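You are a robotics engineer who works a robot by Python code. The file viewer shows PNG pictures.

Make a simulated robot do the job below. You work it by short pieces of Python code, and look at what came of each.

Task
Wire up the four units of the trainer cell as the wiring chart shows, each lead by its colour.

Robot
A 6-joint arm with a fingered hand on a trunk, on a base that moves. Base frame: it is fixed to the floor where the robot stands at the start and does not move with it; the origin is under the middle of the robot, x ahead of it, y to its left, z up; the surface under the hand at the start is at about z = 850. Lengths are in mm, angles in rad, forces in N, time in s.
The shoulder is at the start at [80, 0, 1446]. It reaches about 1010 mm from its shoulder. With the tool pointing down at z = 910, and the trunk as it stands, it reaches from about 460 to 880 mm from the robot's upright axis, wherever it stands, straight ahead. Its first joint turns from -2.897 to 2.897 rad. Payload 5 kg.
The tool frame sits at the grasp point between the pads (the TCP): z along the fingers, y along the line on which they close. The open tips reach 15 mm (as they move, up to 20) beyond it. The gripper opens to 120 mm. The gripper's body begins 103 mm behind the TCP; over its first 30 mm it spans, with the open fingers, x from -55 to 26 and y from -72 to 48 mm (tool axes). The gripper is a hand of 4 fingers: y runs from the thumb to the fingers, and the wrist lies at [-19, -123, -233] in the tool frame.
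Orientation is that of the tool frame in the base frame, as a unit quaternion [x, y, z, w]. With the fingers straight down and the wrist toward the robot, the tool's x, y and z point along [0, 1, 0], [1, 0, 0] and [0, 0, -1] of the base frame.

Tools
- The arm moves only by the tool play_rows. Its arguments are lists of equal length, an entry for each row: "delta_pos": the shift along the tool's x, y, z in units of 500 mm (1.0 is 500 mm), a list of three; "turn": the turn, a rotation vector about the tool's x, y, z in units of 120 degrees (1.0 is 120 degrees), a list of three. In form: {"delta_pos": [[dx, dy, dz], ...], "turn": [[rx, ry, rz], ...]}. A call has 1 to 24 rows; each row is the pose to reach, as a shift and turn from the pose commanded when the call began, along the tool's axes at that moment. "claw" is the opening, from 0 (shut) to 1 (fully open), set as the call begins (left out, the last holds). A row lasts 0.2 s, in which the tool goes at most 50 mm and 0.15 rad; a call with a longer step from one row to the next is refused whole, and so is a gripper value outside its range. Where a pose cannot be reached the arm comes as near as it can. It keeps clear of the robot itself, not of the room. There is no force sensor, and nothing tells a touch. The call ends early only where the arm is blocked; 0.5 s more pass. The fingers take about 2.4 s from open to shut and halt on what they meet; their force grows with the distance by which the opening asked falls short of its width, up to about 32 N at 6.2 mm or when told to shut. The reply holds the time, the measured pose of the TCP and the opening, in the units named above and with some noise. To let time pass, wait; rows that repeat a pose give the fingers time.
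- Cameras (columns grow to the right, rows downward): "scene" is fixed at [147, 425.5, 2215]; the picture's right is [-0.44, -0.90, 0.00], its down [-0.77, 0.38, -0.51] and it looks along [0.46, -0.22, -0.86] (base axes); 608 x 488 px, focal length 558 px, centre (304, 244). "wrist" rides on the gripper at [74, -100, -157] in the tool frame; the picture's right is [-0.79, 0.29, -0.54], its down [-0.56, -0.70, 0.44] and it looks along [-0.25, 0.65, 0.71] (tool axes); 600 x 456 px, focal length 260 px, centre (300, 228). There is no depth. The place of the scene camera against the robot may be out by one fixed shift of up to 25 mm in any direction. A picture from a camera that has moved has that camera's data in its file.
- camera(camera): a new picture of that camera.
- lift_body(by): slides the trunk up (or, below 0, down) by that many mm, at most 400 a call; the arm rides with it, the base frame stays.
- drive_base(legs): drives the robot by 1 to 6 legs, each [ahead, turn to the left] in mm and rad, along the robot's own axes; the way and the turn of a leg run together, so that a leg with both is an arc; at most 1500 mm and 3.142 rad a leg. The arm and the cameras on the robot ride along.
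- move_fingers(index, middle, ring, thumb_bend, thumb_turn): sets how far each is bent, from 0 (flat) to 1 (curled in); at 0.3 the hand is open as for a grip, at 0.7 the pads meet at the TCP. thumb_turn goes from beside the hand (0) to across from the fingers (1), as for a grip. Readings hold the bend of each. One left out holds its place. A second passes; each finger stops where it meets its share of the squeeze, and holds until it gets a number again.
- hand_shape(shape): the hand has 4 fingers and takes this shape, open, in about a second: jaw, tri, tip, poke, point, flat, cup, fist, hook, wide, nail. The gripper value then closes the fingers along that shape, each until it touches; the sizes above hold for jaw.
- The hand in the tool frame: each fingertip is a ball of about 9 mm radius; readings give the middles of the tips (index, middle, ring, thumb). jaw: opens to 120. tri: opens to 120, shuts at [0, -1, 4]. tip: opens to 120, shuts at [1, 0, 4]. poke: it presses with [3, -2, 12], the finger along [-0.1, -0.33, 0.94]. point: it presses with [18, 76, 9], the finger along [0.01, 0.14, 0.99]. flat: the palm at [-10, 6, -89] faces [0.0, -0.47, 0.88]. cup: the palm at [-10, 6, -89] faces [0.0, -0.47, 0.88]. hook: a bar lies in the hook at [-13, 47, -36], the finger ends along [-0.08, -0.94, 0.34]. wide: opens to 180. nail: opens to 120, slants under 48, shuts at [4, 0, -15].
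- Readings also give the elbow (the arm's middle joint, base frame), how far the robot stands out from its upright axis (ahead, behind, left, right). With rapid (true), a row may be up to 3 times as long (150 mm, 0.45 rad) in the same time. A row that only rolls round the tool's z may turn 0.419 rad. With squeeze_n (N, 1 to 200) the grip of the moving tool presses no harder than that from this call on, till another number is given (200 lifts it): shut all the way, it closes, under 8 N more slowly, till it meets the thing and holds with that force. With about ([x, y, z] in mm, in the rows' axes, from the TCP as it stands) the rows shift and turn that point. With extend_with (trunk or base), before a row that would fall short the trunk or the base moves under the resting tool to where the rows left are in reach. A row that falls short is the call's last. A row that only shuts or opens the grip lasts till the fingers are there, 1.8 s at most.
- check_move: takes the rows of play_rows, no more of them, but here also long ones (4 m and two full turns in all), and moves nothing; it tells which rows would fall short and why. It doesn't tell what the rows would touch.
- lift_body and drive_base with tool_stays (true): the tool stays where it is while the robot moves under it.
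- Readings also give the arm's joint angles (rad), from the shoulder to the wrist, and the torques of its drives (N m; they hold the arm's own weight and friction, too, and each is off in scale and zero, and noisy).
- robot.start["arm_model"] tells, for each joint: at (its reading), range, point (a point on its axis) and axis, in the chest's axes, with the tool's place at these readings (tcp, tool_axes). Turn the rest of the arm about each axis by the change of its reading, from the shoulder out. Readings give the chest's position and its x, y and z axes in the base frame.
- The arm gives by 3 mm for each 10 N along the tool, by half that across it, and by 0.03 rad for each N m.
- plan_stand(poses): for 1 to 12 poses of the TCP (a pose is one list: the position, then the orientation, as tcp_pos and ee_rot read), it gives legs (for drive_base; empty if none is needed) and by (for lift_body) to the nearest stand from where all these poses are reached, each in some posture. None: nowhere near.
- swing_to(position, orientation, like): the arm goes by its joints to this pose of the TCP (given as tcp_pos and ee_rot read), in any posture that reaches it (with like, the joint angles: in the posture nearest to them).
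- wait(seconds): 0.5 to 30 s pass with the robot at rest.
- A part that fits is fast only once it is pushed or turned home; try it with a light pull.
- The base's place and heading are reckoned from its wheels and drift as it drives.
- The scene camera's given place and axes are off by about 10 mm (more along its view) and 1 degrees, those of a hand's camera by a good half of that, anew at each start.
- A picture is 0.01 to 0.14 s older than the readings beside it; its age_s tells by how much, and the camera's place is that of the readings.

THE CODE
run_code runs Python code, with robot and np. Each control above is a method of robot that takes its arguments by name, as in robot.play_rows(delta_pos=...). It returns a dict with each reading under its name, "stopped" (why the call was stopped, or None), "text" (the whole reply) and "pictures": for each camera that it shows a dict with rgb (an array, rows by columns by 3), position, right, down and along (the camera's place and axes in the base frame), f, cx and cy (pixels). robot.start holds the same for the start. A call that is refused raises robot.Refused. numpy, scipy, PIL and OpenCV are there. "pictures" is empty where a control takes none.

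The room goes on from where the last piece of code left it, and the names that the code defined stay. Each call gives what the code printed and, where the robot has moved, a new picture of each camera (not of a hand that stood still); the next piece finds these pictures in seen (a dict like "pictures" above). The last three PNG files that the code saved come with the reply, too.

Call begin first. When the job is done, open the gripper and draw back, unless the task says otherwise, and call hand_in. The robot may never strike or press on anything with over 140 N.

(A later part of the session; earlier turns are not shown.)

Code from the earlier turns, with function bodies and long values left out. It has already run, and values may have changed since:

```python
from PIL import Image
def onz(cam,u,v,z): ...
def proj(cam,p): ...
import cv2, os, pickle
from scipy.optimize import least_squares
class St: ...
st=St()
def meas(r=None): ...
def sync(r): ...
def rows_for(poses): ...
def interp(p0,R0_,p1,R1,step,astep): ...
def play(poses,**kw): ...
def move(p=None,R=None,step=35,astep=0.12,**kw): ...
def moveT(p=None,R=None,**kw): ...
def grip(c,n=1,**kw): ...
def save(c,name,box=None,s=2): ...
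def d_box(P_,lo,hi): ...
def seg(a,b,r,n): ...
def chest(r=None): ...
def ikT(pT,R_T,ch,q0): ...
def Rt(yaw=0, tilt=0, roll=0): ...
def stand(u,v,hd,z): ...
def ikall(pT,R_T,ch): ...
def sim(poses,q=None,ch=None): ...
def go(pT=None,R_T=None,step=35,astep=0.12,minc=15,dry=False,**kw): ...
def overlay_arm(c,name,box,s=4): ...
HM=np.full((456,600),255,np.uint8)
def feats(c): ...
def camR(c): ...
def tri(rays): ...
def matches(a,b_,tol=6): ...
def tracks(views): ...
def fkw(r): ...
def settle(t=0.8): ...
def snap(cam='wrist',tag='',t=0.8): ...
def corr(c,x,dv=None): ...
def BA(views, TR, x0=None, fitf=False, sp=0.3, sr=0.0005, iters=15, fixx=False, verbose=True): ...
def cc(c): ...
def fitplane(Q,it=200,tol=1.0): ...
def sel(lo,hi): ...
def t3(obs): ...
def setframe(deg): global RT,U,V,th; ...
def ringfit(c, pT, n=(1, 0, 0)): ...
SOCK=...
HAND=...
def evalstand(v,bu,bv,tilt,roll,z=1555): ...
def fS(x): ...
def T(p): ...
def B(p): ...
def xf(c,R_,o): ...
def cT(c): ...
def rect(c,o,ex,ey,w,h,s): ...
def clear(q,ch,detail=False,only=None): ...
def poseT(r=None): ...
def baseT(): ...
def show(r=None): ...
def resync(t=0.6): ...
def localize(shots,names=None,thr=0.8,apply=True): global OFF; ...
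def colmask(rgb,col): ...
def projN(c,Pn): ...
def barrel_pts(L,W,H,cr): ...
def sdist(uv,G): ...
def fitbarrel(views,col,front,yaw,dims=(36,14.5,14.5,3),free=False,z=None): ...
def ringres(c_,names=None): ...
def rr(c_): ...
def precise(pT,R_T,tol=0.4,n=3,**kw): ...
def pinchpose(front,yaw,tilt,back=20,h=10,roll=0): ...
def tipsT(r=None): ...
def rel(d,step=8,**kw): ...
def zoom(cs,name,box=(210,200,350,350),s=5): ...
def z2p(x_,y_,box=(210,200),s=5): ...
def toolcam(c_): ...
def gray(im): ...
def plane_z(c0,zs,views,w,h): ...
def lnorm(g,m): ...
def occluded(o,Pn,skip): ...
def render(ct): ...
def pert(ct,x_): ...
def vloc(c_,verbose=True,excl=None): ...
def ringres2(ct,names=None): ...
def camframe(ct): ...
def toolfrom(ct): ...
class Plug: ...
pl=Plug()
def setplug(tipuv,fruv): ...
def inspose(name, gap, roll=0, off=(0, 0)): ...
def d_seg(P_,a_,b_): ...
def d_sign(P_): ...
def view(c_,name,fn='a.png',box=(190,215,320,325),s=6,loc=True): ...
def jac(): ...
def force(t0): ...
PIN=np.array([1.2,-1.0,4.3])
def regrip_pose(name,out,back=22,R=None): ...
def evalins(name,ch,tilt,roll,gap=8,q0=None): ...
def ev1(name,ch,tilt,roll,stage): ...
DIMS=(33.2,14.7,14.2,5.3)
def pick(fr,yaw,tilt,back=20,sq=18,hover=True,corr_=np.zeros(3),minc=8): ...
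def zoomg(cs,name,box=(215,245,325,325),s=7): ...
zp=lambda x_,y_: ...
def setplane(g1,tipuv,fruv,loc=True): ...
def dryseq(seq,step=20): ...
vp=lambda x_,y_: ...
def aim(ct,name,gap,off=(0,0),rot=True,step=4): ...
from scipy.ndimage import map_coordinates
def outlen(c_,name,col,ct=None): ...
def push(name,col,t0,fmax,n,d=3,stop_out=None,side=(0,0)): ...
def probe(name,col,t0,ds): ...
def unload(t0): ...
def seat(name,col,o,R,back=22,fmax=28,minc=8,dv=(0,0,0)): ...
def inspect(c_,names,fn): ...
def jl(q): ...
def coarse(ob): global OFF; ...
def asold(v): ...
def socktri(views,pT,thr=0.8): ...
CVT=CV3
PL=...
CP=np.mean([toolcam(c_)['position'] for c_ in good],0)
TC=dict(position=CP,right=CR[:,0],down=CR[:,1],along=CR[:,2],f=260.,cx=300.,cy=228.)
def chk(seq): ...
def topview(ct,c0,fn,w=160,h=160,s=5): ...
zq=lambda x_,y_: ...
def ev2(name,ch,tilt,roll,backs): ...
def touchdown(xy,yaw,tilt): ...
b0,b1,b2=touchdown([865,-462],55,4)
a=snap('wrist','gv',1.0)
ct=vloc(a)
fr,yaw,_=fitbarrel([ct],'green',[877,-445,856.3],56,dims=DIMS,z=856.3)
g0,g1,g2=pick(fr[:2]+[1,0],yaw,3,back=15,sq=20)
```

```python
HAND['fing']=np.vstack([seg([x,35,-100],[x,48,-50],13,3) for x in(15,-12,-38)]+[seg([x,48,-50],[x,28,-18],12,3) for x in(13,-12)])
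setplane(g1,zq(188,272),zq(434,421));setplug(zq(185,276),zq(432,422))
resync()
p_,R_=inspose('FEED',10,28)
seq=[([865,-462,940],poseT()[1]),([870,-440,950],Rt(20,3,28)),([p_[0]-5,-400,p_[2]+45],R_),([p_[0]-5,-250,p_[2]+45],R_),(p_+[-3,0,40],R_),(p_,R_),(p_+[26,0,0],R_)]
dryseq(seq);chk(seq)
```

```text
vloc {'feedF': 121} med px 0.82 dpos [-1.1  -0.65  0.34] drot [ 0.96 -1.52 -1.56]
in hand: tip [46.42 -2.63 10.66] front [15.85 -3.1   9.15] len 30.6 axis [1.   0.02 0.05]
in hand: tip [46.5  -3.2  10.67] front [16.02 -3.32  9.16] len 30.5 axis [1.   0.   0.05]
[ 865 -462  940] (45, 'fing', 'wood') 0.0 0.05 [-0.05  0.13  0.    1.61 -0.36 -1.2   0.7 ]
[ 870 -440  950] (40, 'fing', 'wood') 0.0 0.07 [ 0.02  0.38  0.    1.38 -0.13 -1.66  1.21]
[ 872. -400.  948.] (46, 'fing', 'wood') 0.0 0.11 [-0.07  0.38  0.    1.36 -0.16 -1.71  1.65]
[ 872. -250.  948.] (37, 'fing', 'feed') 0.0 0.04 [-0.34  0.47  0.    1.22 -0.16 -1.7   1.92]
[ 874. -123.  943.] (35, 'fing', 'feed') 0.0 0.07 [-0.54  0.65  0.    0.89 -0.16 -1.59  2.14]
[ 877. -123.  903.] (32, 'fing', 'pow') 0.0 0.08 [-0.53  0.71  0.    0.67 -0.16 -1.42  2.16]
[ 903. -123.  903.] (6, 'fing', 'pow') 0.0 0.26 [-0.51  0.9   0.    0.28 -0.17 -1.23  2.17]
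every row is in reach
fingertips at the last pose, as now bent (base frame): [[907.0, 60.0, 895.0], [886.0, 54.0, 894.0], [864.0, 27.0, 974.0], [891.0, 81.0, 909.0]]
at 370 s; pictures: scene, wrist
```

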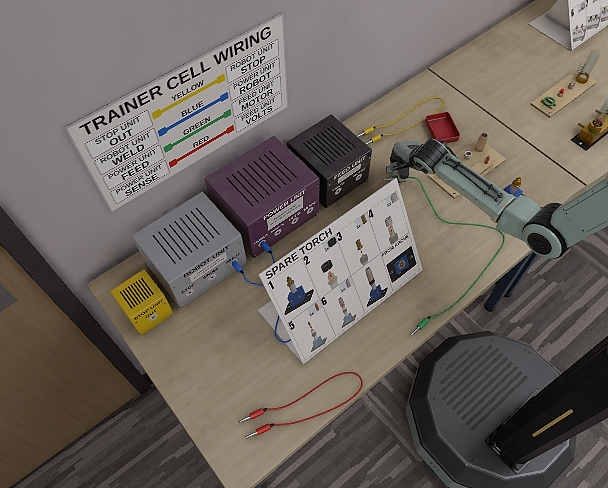

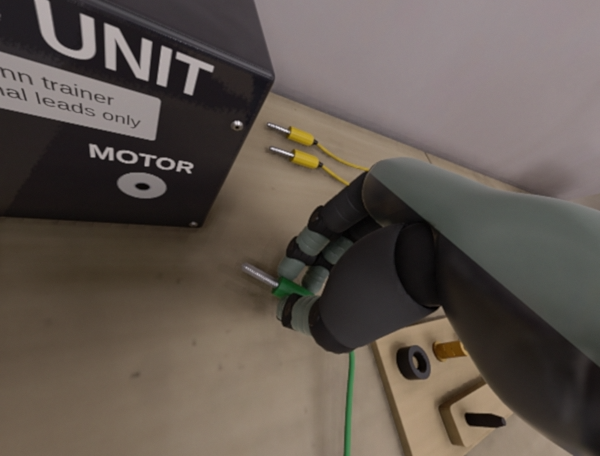

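```python
go(*seq[0],step=15);go([850,-440,950],Rt(20,3,28),step=15);resync()
r=robot.drive_base(legs=[[12,0]]);resync();show()
a=snap('wrist','lo',0);ct=vloc(a)
go(*seq[2],step=15);go(*seq[3],step=15);a=snap('wrist','f0',0.6);print(st.r['joint torques']);ct=vloc(a)
go(*seq[4],step=12);a2=snap('wrist','f0',0.6);print(st.r['joint torques']);ct=vloc(a2);show()
zoomg([g2,a2],'a.png',(215,225,325,325))
```

```text
t 376.2 None tcp [ 861.47 -439.88  949.65] err [0. 0. 0.] rot err mrad [0. 0. 0.] w 9.7 q [ 0.02  0.32  0.    1.46 -0.13 -1.68  1.21] base [ 248.59 -445.57] 0.4025683442219143 cz 1554.3
vloc {'feedF': 14, 'feedT': 33} med px 1.27 dpos [ 3.63 -0.39 -0.42] drot [-1.   13.4  -0.57]
[-0.65, 22.19, 0.02, 9.37, -0.5, 0.32, 0.11]
vloc {'feedT': 359} med px 2.88 dpos [ 3.1   2.26 -1.91] drot [-20.01  11.01  -5.8 ]
[-0.76, 25.83, -0.2, 9.36, -0.51, 0.21, 0.1]
vloc {'powT': 201, 'feedT': 16} med px 9.05 dpos [ 3.64 -1.86  1.24] drot [ 0.54 29.69 -1.3 ]
t 383.6 None tcp [ 872.81 -123.06  943.25] err [-1.48 -0.34  0.61] rot err mrad [3. 5. 5.] w 9.6 q [-0.55  0.61  0.    0.96 -0.15 -1.62  2.13] base [ 248.59 -445.57] 0.4025683442219143 cz 1552.9
at 384 s; pictures: scene, wrist, a.png
```

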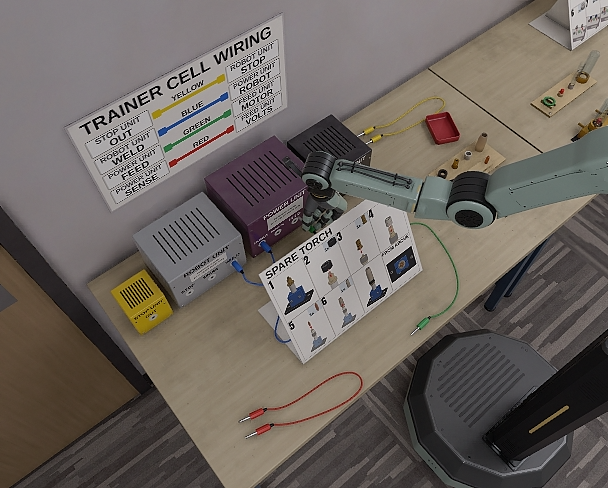

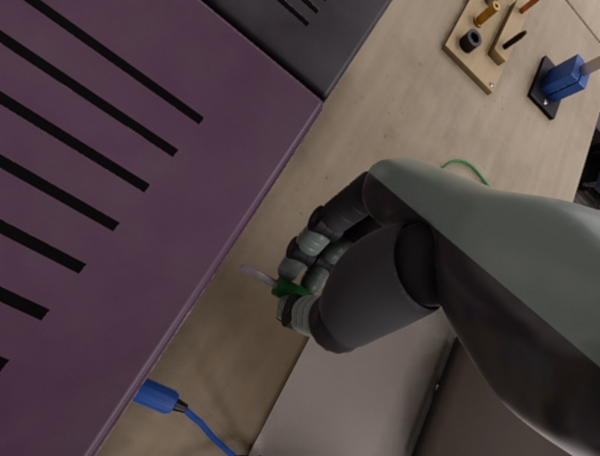

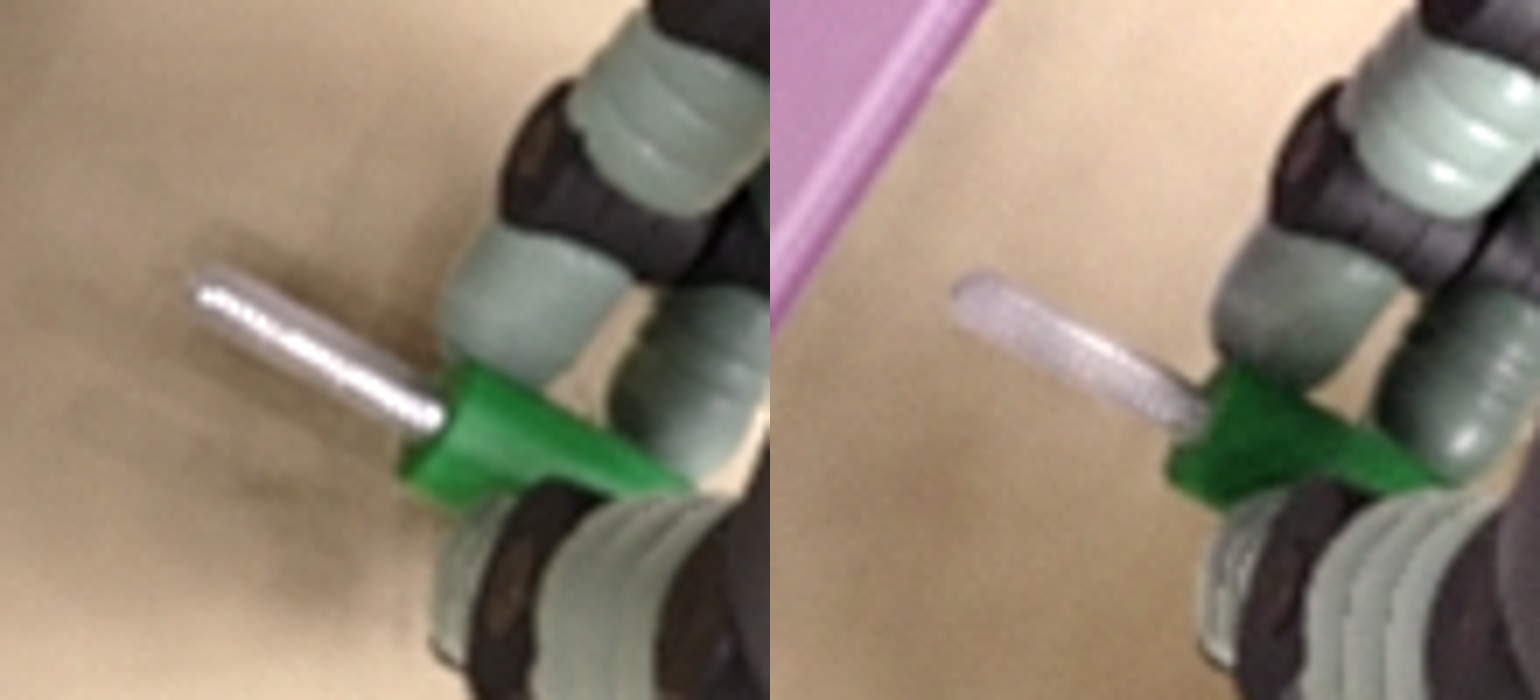

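```python
zt=PL['powT'][0][2]
ims=[rect(c_,[985,-110,zt],[0,-1,0],[-1,0,0],220,130,3.5) for c_ in(cT(a2),CVT['R6'],CVT['R5'],CVT['s2'])]
for im in ims:
    for k in range(0,770,70): cv2.line(im,(k,0),(k,455),(0,255,0),1)
    for k in range(0,455,70): cv2.line(im,(0,k),(770,k),(0,255,0),1)
Image.fromarray(np.vstack([np.hstack(ims[:2]),np.hstack(ims[2:])])).save('a.png')
print(cT(a2)['position'])
```

```text
[ 939.94 -112.02 1130.33]
at 384 s; pictures: a.png
```

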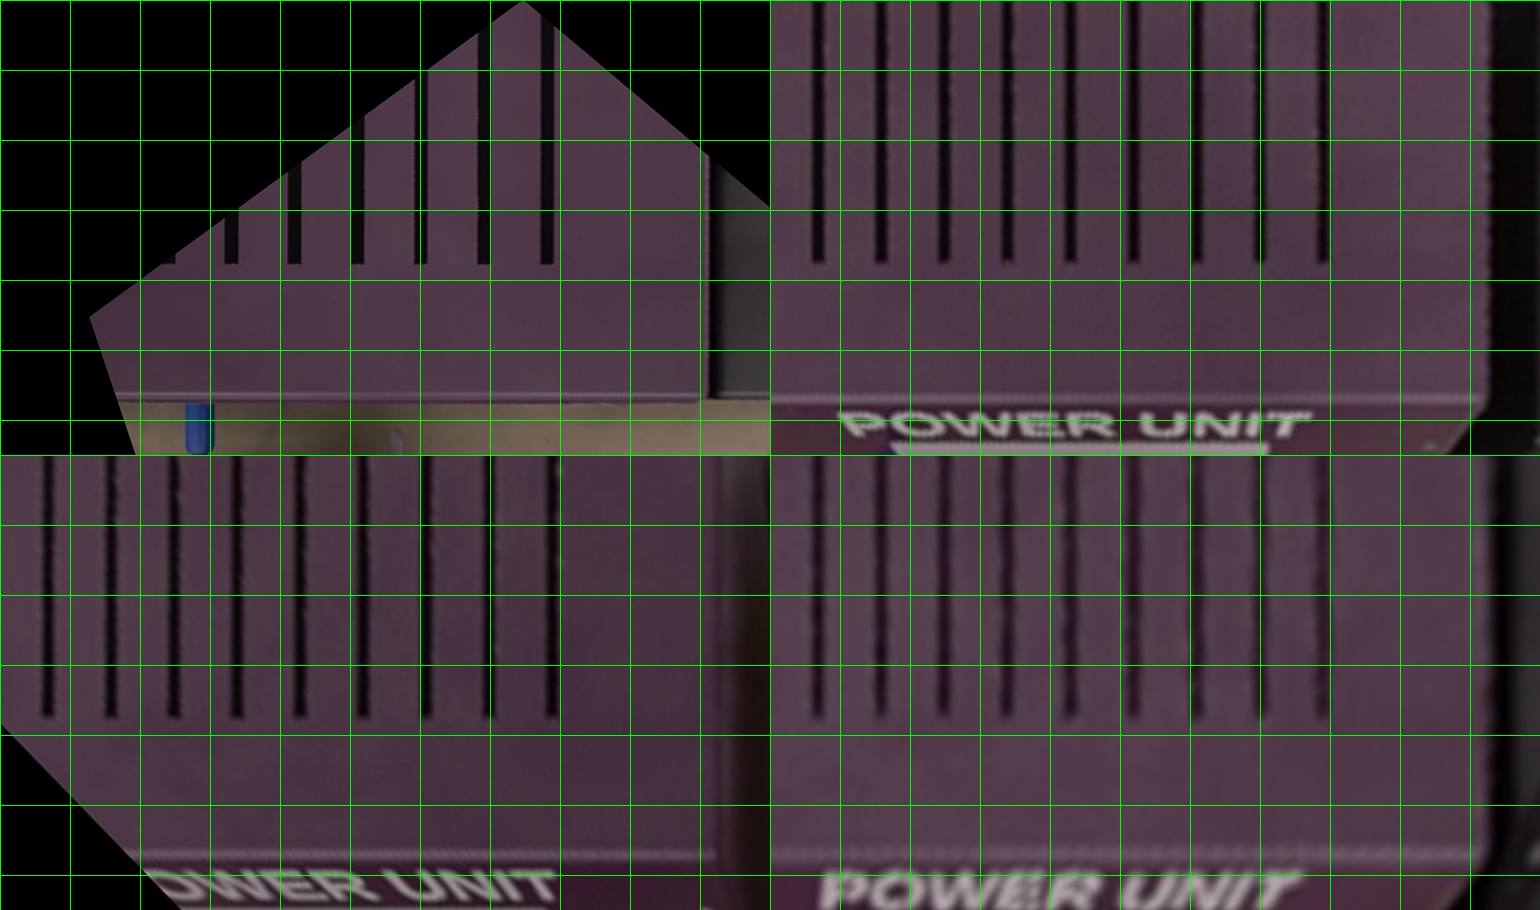

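```python
TOPS={'pow':([1005,-86,PL['powT'][0][2]],205,110,['R6','R5']),'feed':([995,-315.8,PL['feedT'][0][2]],140,100,['R7'])}
def tloc(c_,verbose=True,x0=None):
    ct0=cT(c_);g=gray(c_['rgb']);x_=np.zeros(6) if x0 is None else x0;S_=3
    for blur in(2.5,0.9):
        data=[]
        for k,(o,w,h,refs) in TOPS.items():
            ref=np.mean([gray(rect(CVT[r_],o,[0,-1,0],[-1,0,0],w,h,S_)) for r_ in refs],0)
            gx,gy=np.meshgrid((np.arange(w*S_)+.5)/S_-w/2,(np.arange(h*S_)+.5)/S_-h/2);Pn=(np.array(o)+gx[...,None]*[0,-1,0]+gy[...,None]*[-1,0,0]).reshape(-1,3)
            ct=pert(ct0,x_);uv=projN(ct,Pn);m=((Pn-ct['position'])@ct['along']>30)&(uv>10).all(1)&(uv<[590,446]).all(1)&~occluded(ct['position'],Pn,k)
            m[m]=HM[uv[m,1].astype(int),uv[m,0].astype(int)]>0;m=cv2.erode(m.reshape(gx.shape).astype(np.uint8),np.ones((13,13),np.uint8))>0
            if m.sum()<6000: continue
            def hp(a_,m=m,extra=0):
                mf=m.astype(np.float32);G=lambda q,s:cv2.GaussianBlur(q*mf,(0,0),s*S_)/(cv2.GaussianBlur(mf,(0,0),s*S_)+1e-6)
                d=(G(a_,np.hypot(blur,extra))/(G(a_,9)+3)-1)[::2,::2][m[::2,::2]];return (d-d.mean())/d.std()
            data.append((o,w,h,hp,hp(ref)))
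        def f(y_):
            ct=dict(pert(ct0,y_),rgb=g)
            return np.r_[np.concatenate([hp(rect(ct,o,[0,-1,0],[-1,0,0],w,h,S_),extra=0.6)-rf for o,w,h,hp,rf in data])/6,y_[:3]/2,y_[3:]/0.003]
        sc=np.array([1,1,1,.003,.003,.003])
        def jacf(y_):
            f0=f(y_);return np.stack([(f(y_+np.eye(6)[k]*sc[k]*0.2)-f0)/(sc[k]*0.2) for k in range(6)],1)
        s=least_squares(f,x_,jacf,x_scale=sc,max_nfev=8);x_=s.x
    if verbose: print('tloc planes',len(data),'rms',(np.sqrt(np.mean(s.fun[:-6]**2))*6).round(2),'dpos',x_[:3],'drot',x_[3:]*1e3)
    return pert(ct0,x_)
ct=tloc(a);ct=tloc(a2)
print('blue plug seen at',onz(ct,178,404,896.8),onz(ct,187,409,896.8))
d=toolfrom(ct)[0]-poseT(a2['r'])[0];print('tool true - read',d)
setplug(zq(182,287),zq(428,424))
```

```text
tloc planes 1 rms 0.13 dpos [ 0.7  -0.4   0.54] drot [-0.27  0.31  1.13]
tloc planes 2 rms 0.15 dpos [ 0.56 -1.66 -0.14] drot [-0.39 -0.04  1.55]
blue plug seen at [898.39  -2.21 896.8 ] [890.2   -1.55 896.8 ]
tool true - read [-0.27 -1.04  0.34]
in hand: tip [46.23 -4.46 10.65] front [16.35 -3.76  9.18] len 29.9 axis [ 1.   -0.02  0.05]
at 384 s; pictures: none, as the robot has not moved
```

```python
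def view(c_,name,fn='a.png',box=(200,215,330,325),s=6,loc=vloc):
    ct=loc(c_);p,R=toolfrom(ct)
    tipw=R@pl.tip+p;ax=R@pl.ax
    print('tip - socket',tipw-SOCK[name],'axis deg yaw,pitch',np.degrees(ax[1:]),'rings',ringres2(ct,[name]) if loc is vloc else '')
    g=c_['rgb'][box[1]:box[3],box[0]:box[2]].astype(np.float32);g=(255*np.clip(g/np.percentile(g,99.7),0,1)**0.85).astype(np.uint8)
    im=np.array(Image.fromarray(g).resize(((box[2]-box[0])*s,(box[3]-box[1])*s),Image.BICUBIC));im2=im.copy()
    P2=lambda cam,X_:tuple(int(round(k)) for k in (proj(cam,X_)-box[:2])*s)
    side=np.cross(pl.ax,pl.tip-CP);side/=np.linalg.norm(side)
    for sg in(1,-1):
        cv2.line(im2,P2(TC,pl.tip+sg*3.15*side),P2(TC,pl.fr+sg*3.15*side),(255,0,0),1)
        cv2.line(im2,P2(TC,pl.fr+sg*7.3*side),P2(TC,pl.fr+sg*7.3*side-pl.ax*30),(255,0,0),1)
    cv2.line(im2,P2(TC,pl.fr+7.3*side),P2(TC,pl.fr-7.3*side),(255,0,0),1);cv2.line(im2,P2(TC,pl.tip+3.15*side),P2(TC,pl.tip-3.15*side),(255,0,0),1)
    for k in range(0,46,5): cv2.circle(im2,P2(ct,SOCK[name]-[k,0,0]),2,(0,255,0),-1)
    Image.fromarray(np.hstack([im,im2])).save(fn);return ct,tipw,ax
vp=lambda x_,y_:(200+(x_%780)/6,215+y_/6)
t0=np.array(st.r['joint torques'])
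aim(ct,'FEED',9,step=6);a=snap('wrist','f1',1.0);show();print(force(t0),clear(np.array(st.r['joint angles']),chest(),1));_=view(a,'FEED',loc=tloc)
```

```text
aim: shift [  5.91   1.38 -40.95] turn deg [ 0.    0.48 -1.74]
t 386.4 None tcp [ 877.96 -121.01  902.55] err [-2.24  0.33  0.87] rot err mrad [ 3. -2.  0.] w 9.4 q [-0.55  0.68  0.    0.73 -0.15 -1.46  2.19] base [ 248.59 -445.57] 0.4025683442219143 cz 1552.9
[-0.28  0.58  0.38] [(31, 'fing', 'pow'), (32, 'thumb', 'pow'), (33, 'palm', 'pow')]
tloc planes 1 rms 0.13 dpos [-0.11 -0.04 -0.62] drot [0.37 0.27 0.26]
tip - socket [-8.7   0.95  0.63] axis deg yaw,pitch [-0.28  0.31] rings
at 386 s; pictures: scene, wrist, a.png
```

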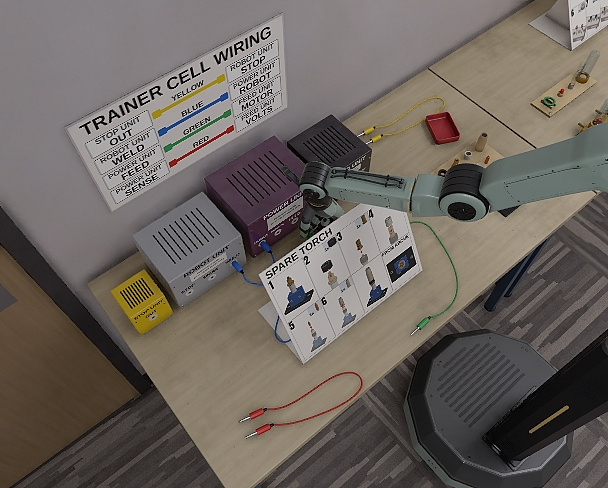

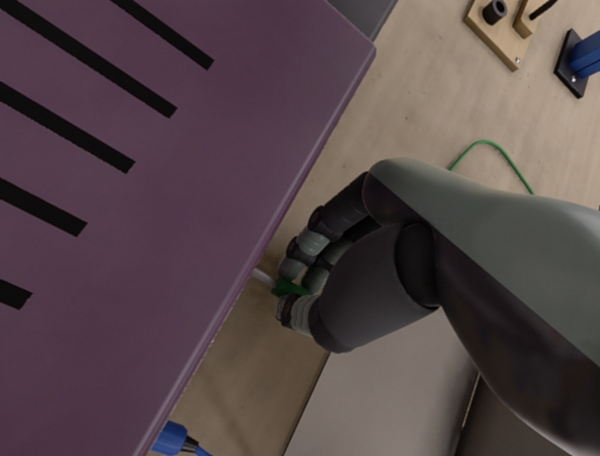

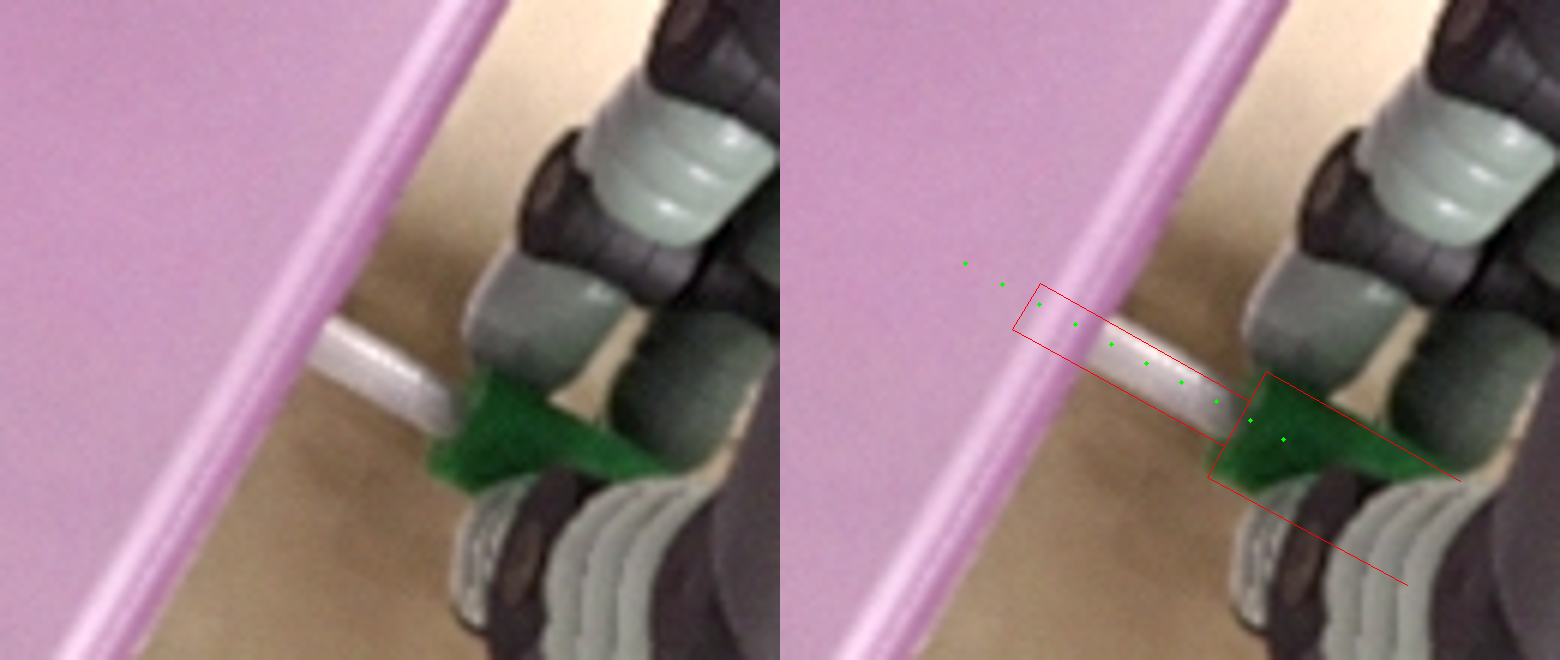

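```python
rel([6,-0.3,-0.2],step=2);a=snap('wrist','f2',0.6);print(force(t0));_=view(a,'FEED',loc=tloc,fn='b.png')
def bpush(name,t0,fmax,n,d=3,side=(0,0),loc=None,maxdepth=16):
    shots=[]
    for k in range(n):
        rel([d,side[0] if k==0 else 0,side[1] if k==0 else 0],step=1.5);c_=snap('wrist','p',0.5);shots.append(c_);F=force(t0)
        p,R=toolfrom(loc(c_,False) if loc else cT(c_));tp=R@pl.tip+p-SOCK[name]
        print('tip',tp,'lag',poseT()[0]-T(st.p),'F',F,'q4',st.r['joint angles'][3],st.r['fingertips'][0],st.r['fingertips'][3])
        if F[0]>fmax or tp[0]>maxdepth: break
    return shots
shots=bpush('FEED',t0,7,5,loc=tloc);_=view(shots[-1],'FEED',loc=tloc)
```

```text
[-0.35 -0.51  1.56]
tloc planes 1 rms 0.13 dpos [-0.94 -1.09 -1.43] drot [0.19 0.31 0.27]
tip - socket [-1.88  0.28  0.5 ] axis deg yaw,pitch [-0.26  0.38] rings 
tip [0.86 0.88 0.01] lag [-0.62 -0.45  0.97] F [-0.21  0.15  0.45] q4 0.651 [11.3, 12.1, 4.6] [0.1, -15.7, 2.8]
tip [ 1.54  0.91 -0.57] lag [-4.15 -0.53 -0.23] F [ 3.86  0.58 -0.34] q4 0.628 [11.3, 12.1, 4.6] [0.1, -15.7, 2.8]
tip [ 2.43  0.7  -1.43] lag [-5.61 -0.97 -0.53] F [ 9.79  1.15 -0.37] q4 0.593 [11.3, 12.1, 4.6] [-0.7, -16.6, 3.3]
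tloc planes 1 rms 0.14 dpos [ 0.43 -1.24  0.21] drot [-0.05 -0.36  0.1 ]
tip - socket [ 2.43  0.7  -1.43] axis deg yaw,pitch [-0.09  0.04] rings
at 392 s; pictures: scene, wrist, b.png, a.png
```

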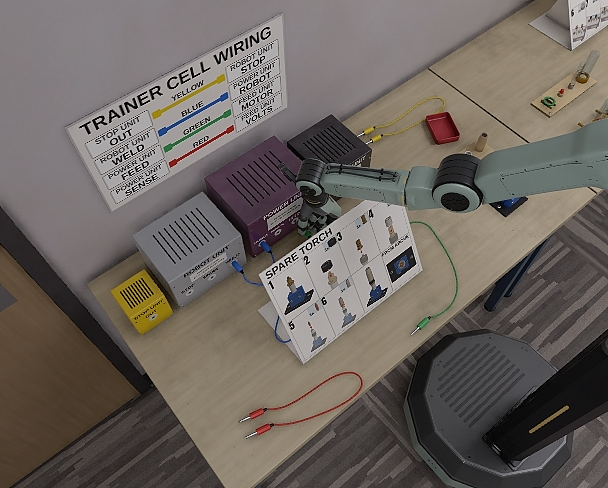

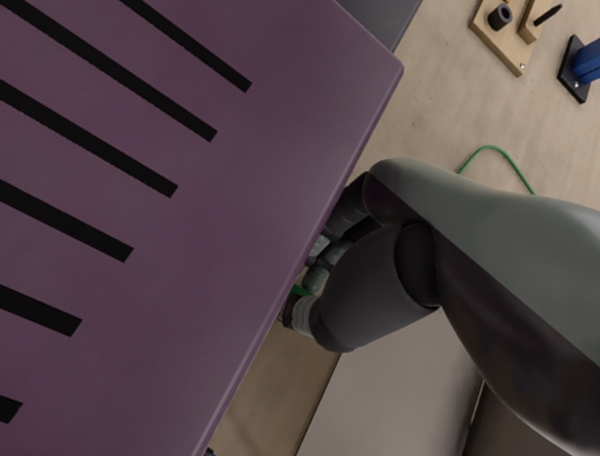

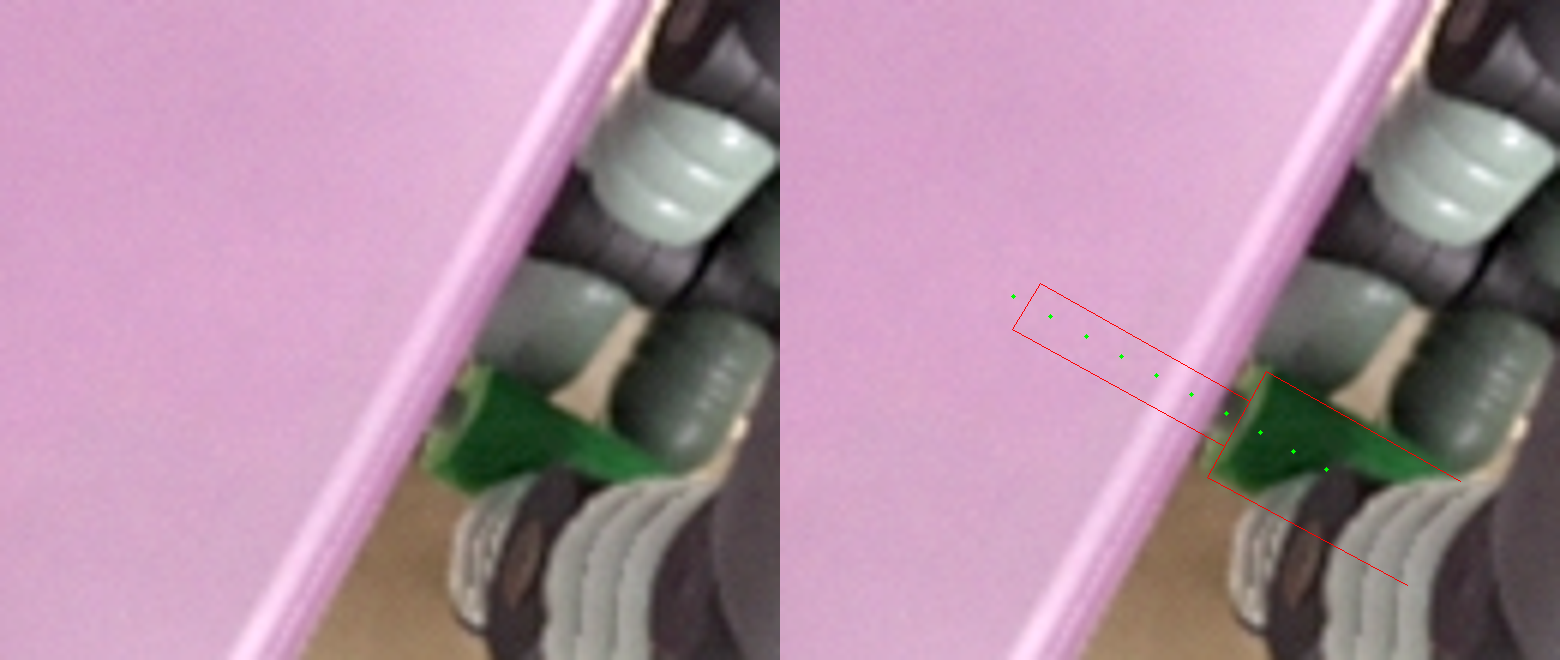

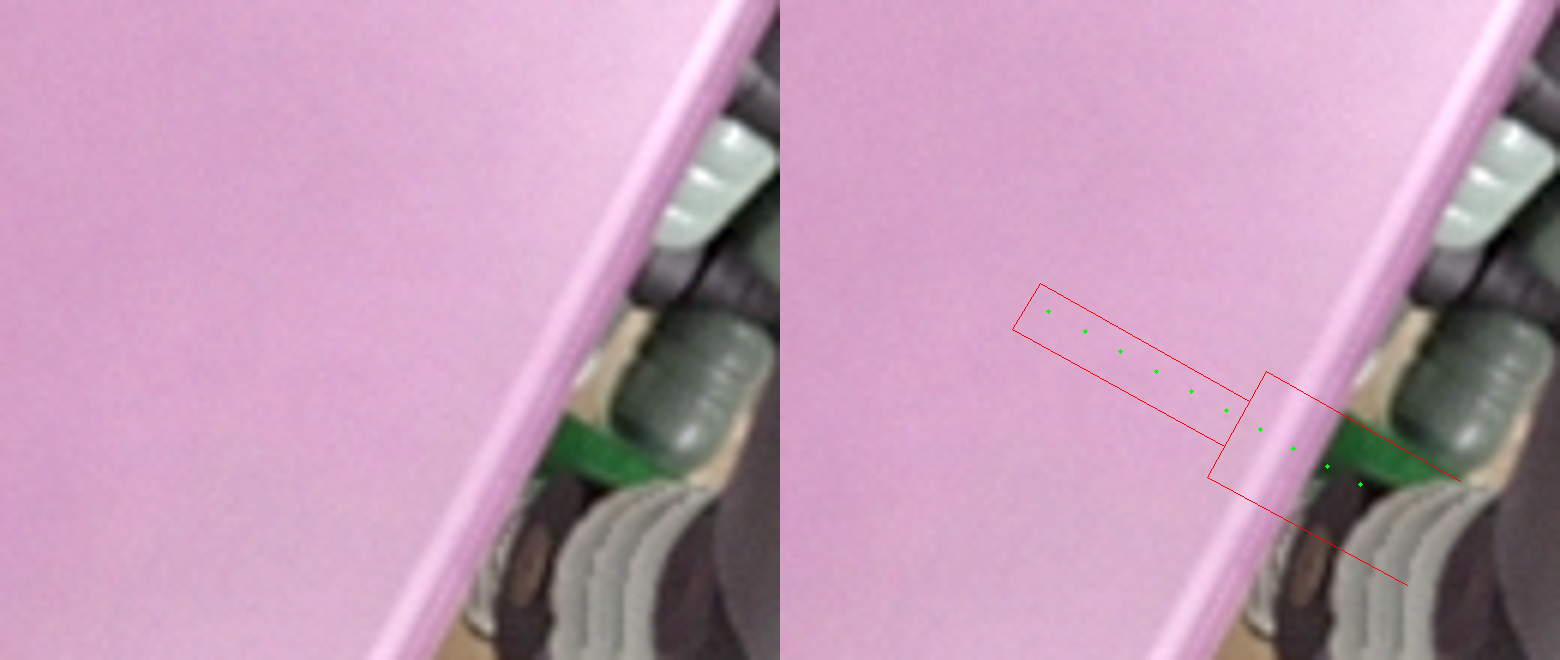

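```python
def where(name,loc=tloc):
    c_=snap('wrist','p',0.6);p,R=toolfrom(loc(c_,False));tp=R@pl.tip+p-SOCK[name];print('tip',tp,'F',force(t0));return tp,c_
rel([-11,0,1.5],step=2);tp,a=where('FEED')
rel([-3-tp[0],0.2-tp[1],2.2-tp[2]],step=2);tp,a=where('FEED');_=view(a,'FEED',loc=tloc,fn='b.png')
shots=bpush('FEED',t0,6,5,loc=tloc)
```

```text
tip [-3.84  0.87  2.21] F [-0.34 -0.    1.59]
tip [-3.59 -0.48  1.91] F [-0.35  0.19  1.53]
tloc planes 1 rms 0.13 dpos [-0.22 -0.62  0.95] drot [ 0.22 -0.13  0.17]
tip - socket [-3.59 -0.48  1.91] axis deg yaw,pitch [-0.11  0.28] rings 
tip [-0.21  0.62  1.11] lag [0.48 0.44 0.08] F [-0.7  -0.08  0.77] q4 0.661 [11.3, 12.1, 4.6] [-0.3, -16.6, 2.6]
tip [2.7  0.27 1.79] lag [-1.62  0.35  1.88] F [-0.11  0.23  0.7 ] q4 0.642 [11.3, 12.1, 4.6] [-0.3, -16.6, 2.6]
tip [5.49 0.26 1.57] lag [-0.79  0.54  0.98] F [-0.33 -0.93  2.13] q4 0.614 [12.0, 10.8, 5.9] [-0.3, -16.6, 2.6]
tip [8.15 0.32 1.69] lag [-2.13  0.18  1.58] F [-1.   -0.33  1.31] q4 0.588 [12.0, 10.8, 5.9] [-0.3, -16.6, 2.6]
tip [10.28  0.31  1.31] lag [-2.42 -1.02 -0.02] F [2.7  0.24 0.17] q4 0.553 [11.6, 10.5, 4.9] [-0.3, -16.6, 2.6]
at 403 s; pictures: scene, wrist, b.png
```

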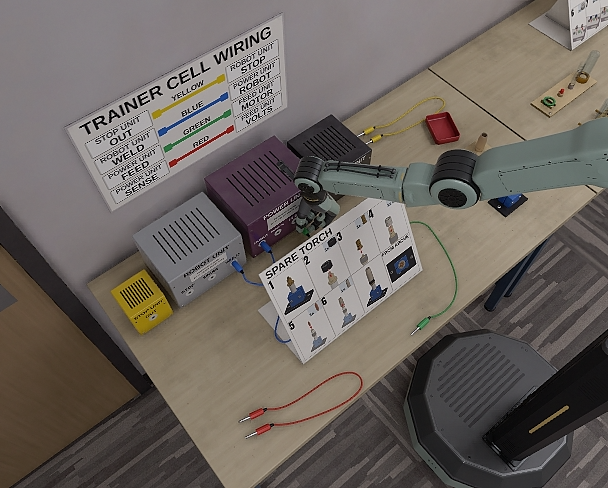

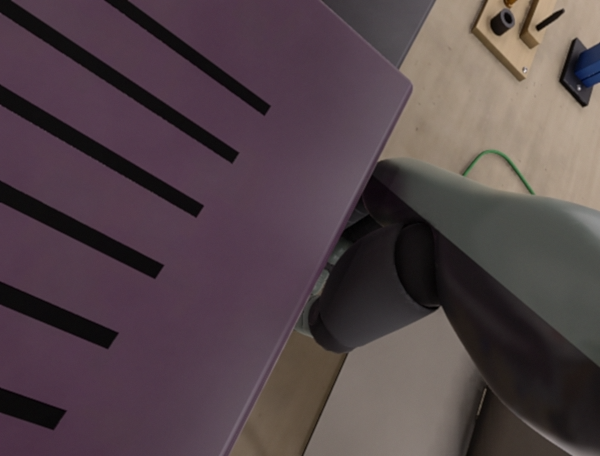

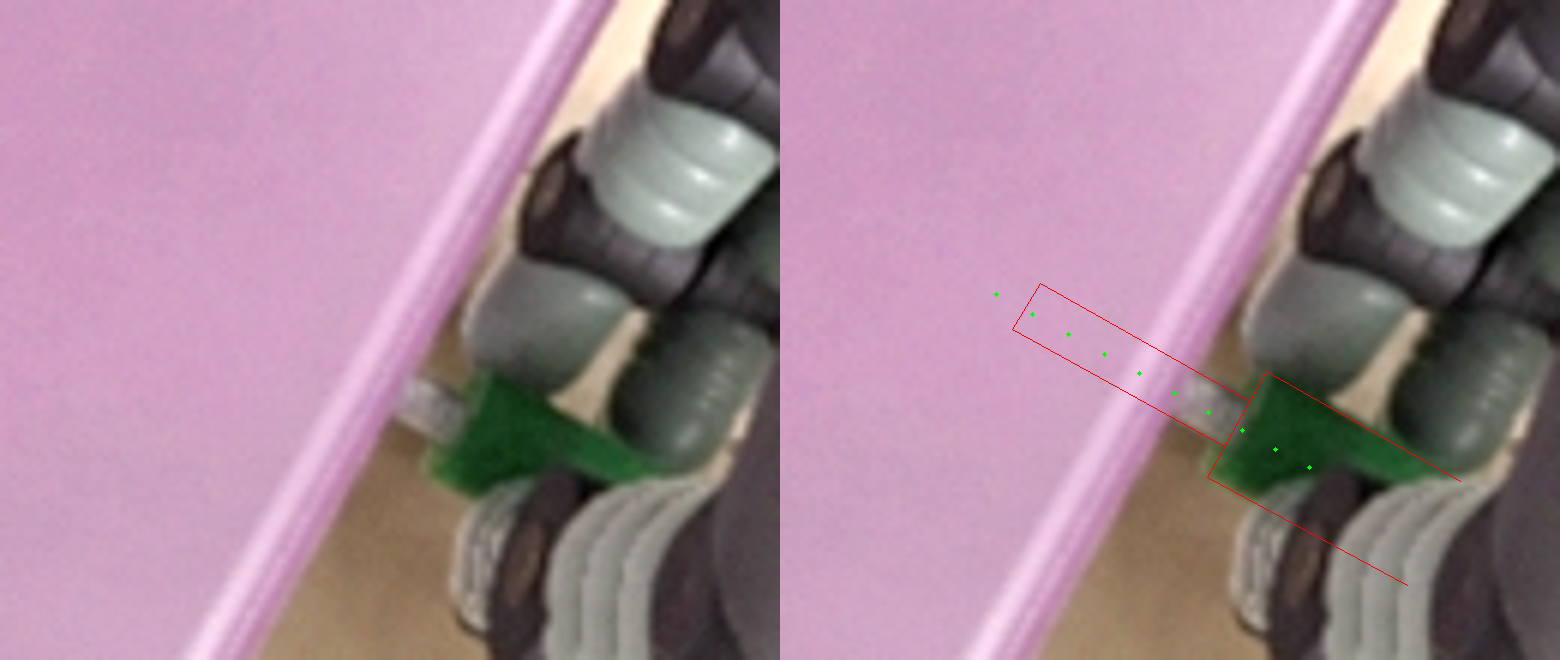

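```python
shots=bpush('FEED',t0,12,4,side=(0,0.6),loc=tloc,maxdepth=14.5);print(clear(np.array(st.r['joint angles']),chest(),1))
```

```text
tip [12.04  0.55  1.77] lag [-3.37  0.89  1.08] F [ 5.3  -0.28  0.93] q4 0.522 [12.2, 11.9, 4.6] [-0.3, -16.6, 2.6]
tip [15.1   0.42  1.74] lag [-4.14  0.81  0.28] F [ 6.62  0.41 -0.92] q4 0.476 [12.2, 11.1, 4.4] [-0.3, -16.6, 2.6]
[(9, 'fing', 'pow'), (10, 'thumb', 'pow'), (10, 'palm', 'pow')]
at 406 s; pictures: scene, wrist
```

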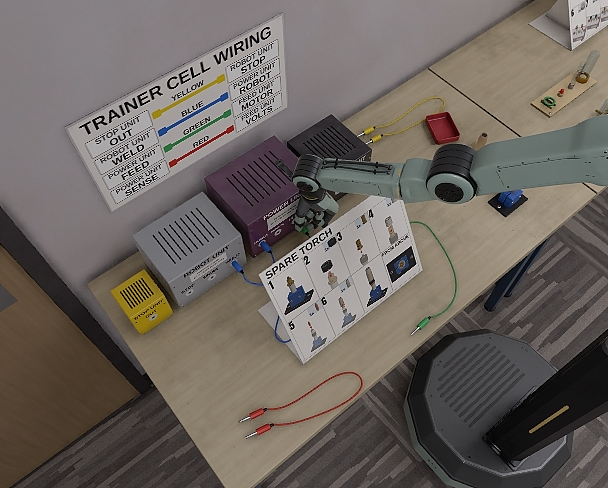

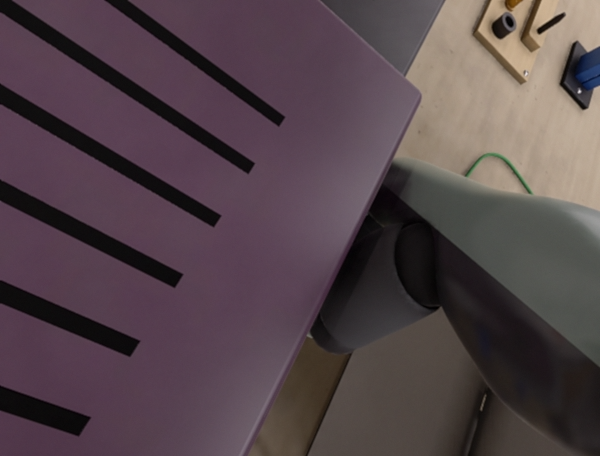

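```python
FTRI=HAND['fing'].copy();FTIP=np.vstack([seg([x,35,-100],[x*0.6,48,-50],13,3) for x in(15,-12,-38)]+[seg([8,48,-50],[3,28,-18],12,3)])
def shape(s,c=0.22):
    st.r=robot.hand_shape(shape=s);HAND['fing']=FTRI if s=='tri' else FTIP;grip(c)
unload(t0);grip(0.22,2);resync()
go(poseT()[0]+[-6,0,30],None,step=8,minc=4);go(poseT()[0]+[-14,0,15],Rt(0,10,28),step=8,minc=4);shape('tip');a=snap('wrist','f5');ct=tloc(a);show()
def inspect(ct,names,fn,out=0):
    o=[]
    for n_ in names:
        S_=SOCK[n_];ray_=S_-[20,0,0]-ct['position'];ex=np.cross([1,0,0],ray_);ex/=np.linalg.norm(ex)
        im=rect(ct,S_-[30,0,0],ex,[-1,0,0],40,86,8).copy()
        for d_,col in((0,(0,255,0)),(33.8+out,(255,0,0)),(42.7+out,(255,0,0))):
            y_=int((43-30+d_)*8);cv2.line(im,(0,y_),(70,y_),col,1);cv2.line(im,(250,y_),(320,y_),col,1)
        o.append(im)
    Image.fromarray((255*(np.hstack(o)/255.)**0.6).astype(np.uint8)).save(fn)
inspect(ct,['FEED','ROBOT'],'a.png',0)
for tl in(9,12,15): print(tl,ev2('FEED',chest(),tl,28,[(38,0),(22,0),(12,0)]))
```

```text
tloc planes 2 rms 0.12 dpos [-0.79 -1.48  1.02] drot [-1.74  0.92  2.17]
t 415.3 None tcp [ 882.52 -124.05  946.55] err [ 1.09 -1.49 -1.2 ] rot err mrad [-5.  5.  2.] w 23.6 q [-0.57  0.57  0.    1.04 -0.21 -1.58  2.23] base [ 248.59 -445.57] 0.4025683442219143 cz 1553.7
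9 [(0.74, 26, []), (0.6, 36, [(12, 'palm')]), (0.49, 45, [(2, 'palm')])]
12 [(0.8, 18, []), (0.68, 27, []), (0.59, 33, [])]
15 [(0.84, 11, []), (0.74, 18, []), (0.66, 24, [])]
at 415 s; pictures: scene, wrist, a.png
```

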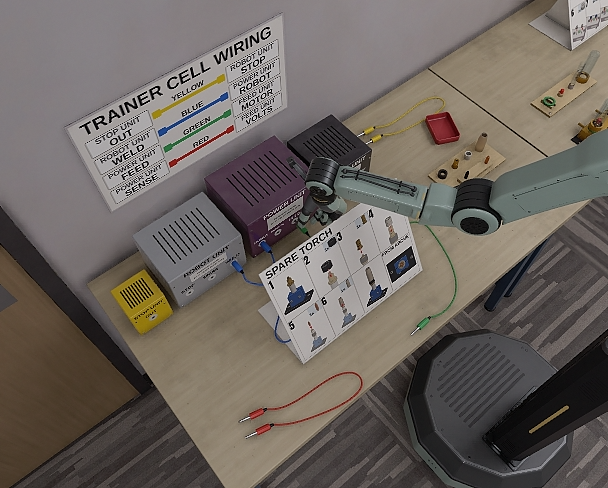

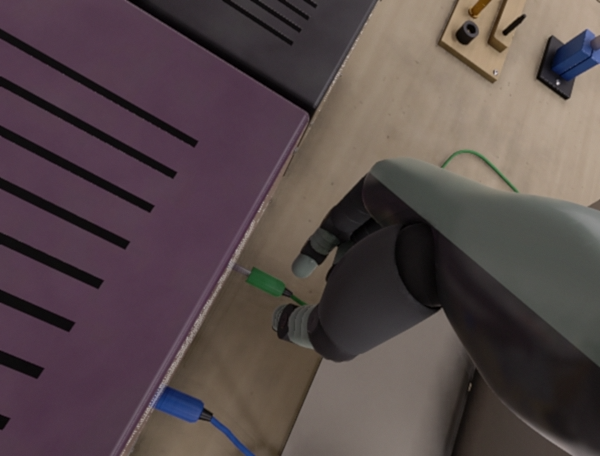

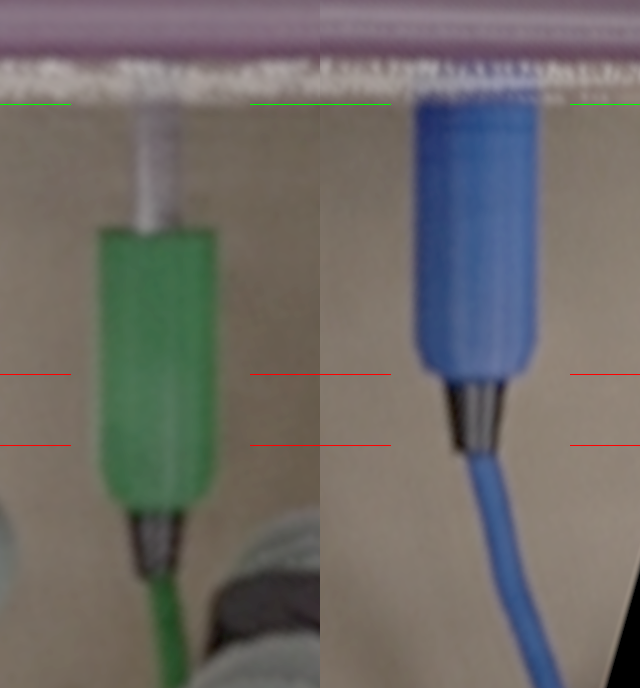

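```python
def seat(name,o,R,loc,back=22,fmax=26,minc=6,up=25):
    global t0
    p_,R_=regrip_pose(name,o,back=back,R=R)
    resync();go(p_+R_@[0,0,-up]*1.0,R_,step=8,astep=0.05,minc=minc)
    precise(p_,R_,step=5,astep=0.04,tol=1.0,n=1,minc=minc)
    c_=snap('wrist','p',0);p,Rr=toolfrom(loc(c_));e=p_-p;print('regrip err',e)
    if np.linalg.norm(e[1:])>0.8 and np.linalg.norm(e)<6: rel(e,step=2);settle(0.6)
    t0=np.array(st.r['joint torques'])
    grip(0.0,3,squeeze_n=32);a=snap('wrist','p');print('grip',st.r['grip_width'],st.r['fingertips'][0],st.r['fingertips'][3],'F',force(t0))
    u0=poseT()[0][0];shots=[a]
    for k in range(16):
        rel([3,0,0],step=1.5);shots.append(snap('wrist','p',0.5));F=force(t0);tr=poseT()[0][0]-u0;lag=poseT()[0]-T(st.p)
        print('travel',round(tr,1),'of',o,'lag',lag,'F',F,st.r['fingertips'][0],st.r['fingertips'][3])
        if F[0]>fmax or tr>o+4 or (tr>o+1 and F[0]>21) or lag[0]<-12: break
    return shots
shots=seat('FEED',15.6,Rt(0,10.5,28),tloc)
zoomg([shots[0],shots[-2],shots[-1]],'a.png',(235,235,335,325),5)
```

```text
tloc planes 1 rms 0.13 dpos [-0.59 -0.5  -0.77] drot [0.22 0.16 0.45]
regrip err [0.19 0.25 0.63]
grip 7.6 [1.7, 11.7, 5.8] [-0.2, -15.0, 2.5] F [ 0.62 -0.02  0.24]
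travel -1.2 of 15.6 lag [-3.86  0.44  0.76] F [ 7.13 -0.21 -1.06] [1.7, 11.7, 5.8] [-1.4, -15.3, 3.0]
travel 1.9 of 15.6 lag [-3.77  1.91  1.66] F [ 9.09 -0.87 -1.45] [1.7, 11.7, 5.8] [-1.4, -15.3, 3.0]
travel 3.3 of 15.6 lag [-5.38  1.71  1.46] F [13.44 -1.22 -4.28] [1.4, 9.9, 5.1] [-0.4, -15.4, 2.4]
travel 3.8 of 15.6 lag [-7.92  1.51  1.36] F [18.54 -3.09 -4.7 ] [1.4, 9.9, 5.1] [-1.3, -15.1, 2.6]
travel 5.8 of 15.6 lag [-8.87  1.99  0.66] F [24.11 -3.09 -5.89] [1.4, 9.9, 5.1] [-2.5, -14.3, 2.8]
travel 5.2 of 15.6 lag [-12.49   2.43   1.56] F [26.12 -3.48 -6.28] [2.2, 11.7, 5.0] [-4.3, -13.8, 3.5]
at 431 s; pictures: scene, wrist, a.png
```

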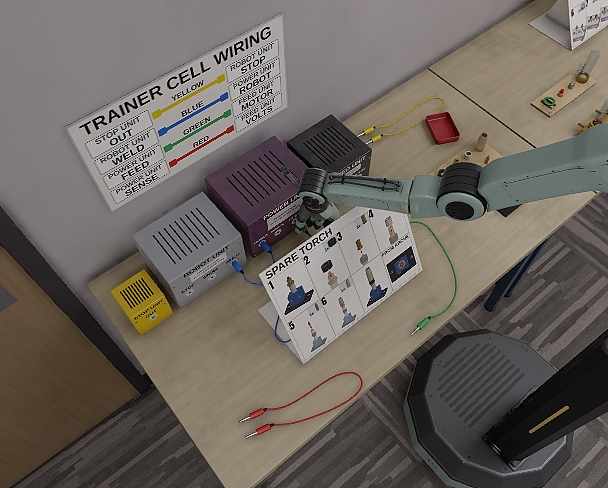

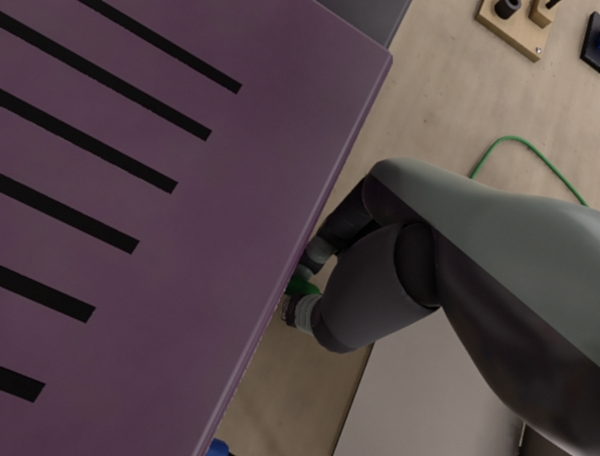

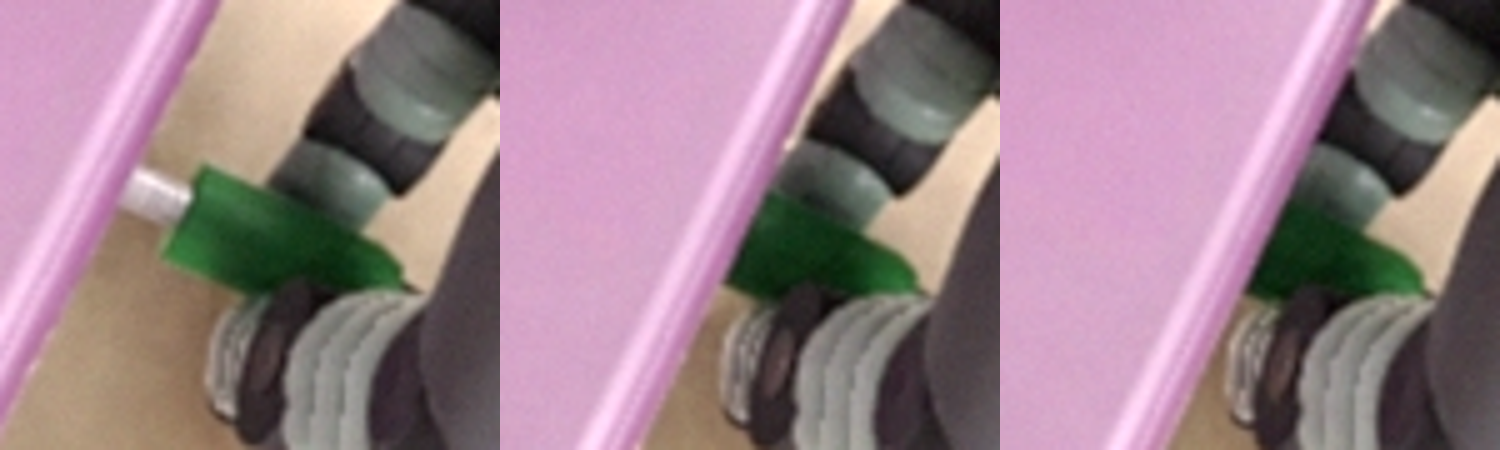

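```python
def rear_out(c_,name,col,ct):
    # how far the plug stands out, from the rear end of its barrel (34.8 mm when home)
    s=np.arange(15,70,0.25);m=colmask(c_['rgb'],col);uv=projN(ct,SOCK[name]-s[:,None]*[1,0,0]+[0,0,0]);v=map_coordinates(m,[uv[:,1]-.5,uv[:,0]-.5],order=1)
    k=np.where(v>0.55)[0]
    if not len(k): return None
    i=k[0]
    while i<len(v)-1 and v[i+1]>0.45: i+=1
    return float(s[i]-34.8)
def probe2(name,col,ds,loc=tloc):
    for d in ds:
        rel(d,step=1.0);c_=snap('wrist','p',0.5);ct=loc(c_,False);p,R=toolfrom(ct)
        print(np.array(d),'pinch',R@PIN+p-SOCK[name],'lag',poseT()[0]-T(st.p),'F',force(t0),'out',rear_out(c_,name,col,ct),st.r['fingertips'][0],st.r['fingertips'][3])
    return c_
ct=tloc(shots[0],False);p,R=toolfrom(ct);print('at grip',R@PIN+p-SOCK['FEED'],rear_out(shots[0],'FEED','green',ct))
a=probe2('FEED','green',[[-3,0,0],[0,1.5,0],[0,0,1.5]])
```

```text
at grip [-37.82   0.04  -1.42] 4.700000000000003
[-3  0  0] pinch [-30.68   0.69  -2.36] lag [-9.66  2.57  1.76] F [20.91 -2.1  -4.14] out 2.700000000000003 [2.2, 11.7, 5.0] [-4.3, -13.8, 3.5]
[0.  1.5 0. ] pinch [-30.51   0.94  -2.58] lag [-9.52  1.24  1.56] F [21.67 -0.69 -5.77] out 2.200000000000003 [2.2, 11.7, 5.0] [-4.3, -13.8, 3.5]
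[0.  0.  1.5] pinch [-30.32   1.04  -2.18] lag [-8.57  0.93 -2.04] F [20.71 -1.72 -3.34] out 2.700000000000003 [2.2, 11.7, 5.0] [-3.4, -14.4, 1.8]
at 435 s; pictures: scene, wrist
```

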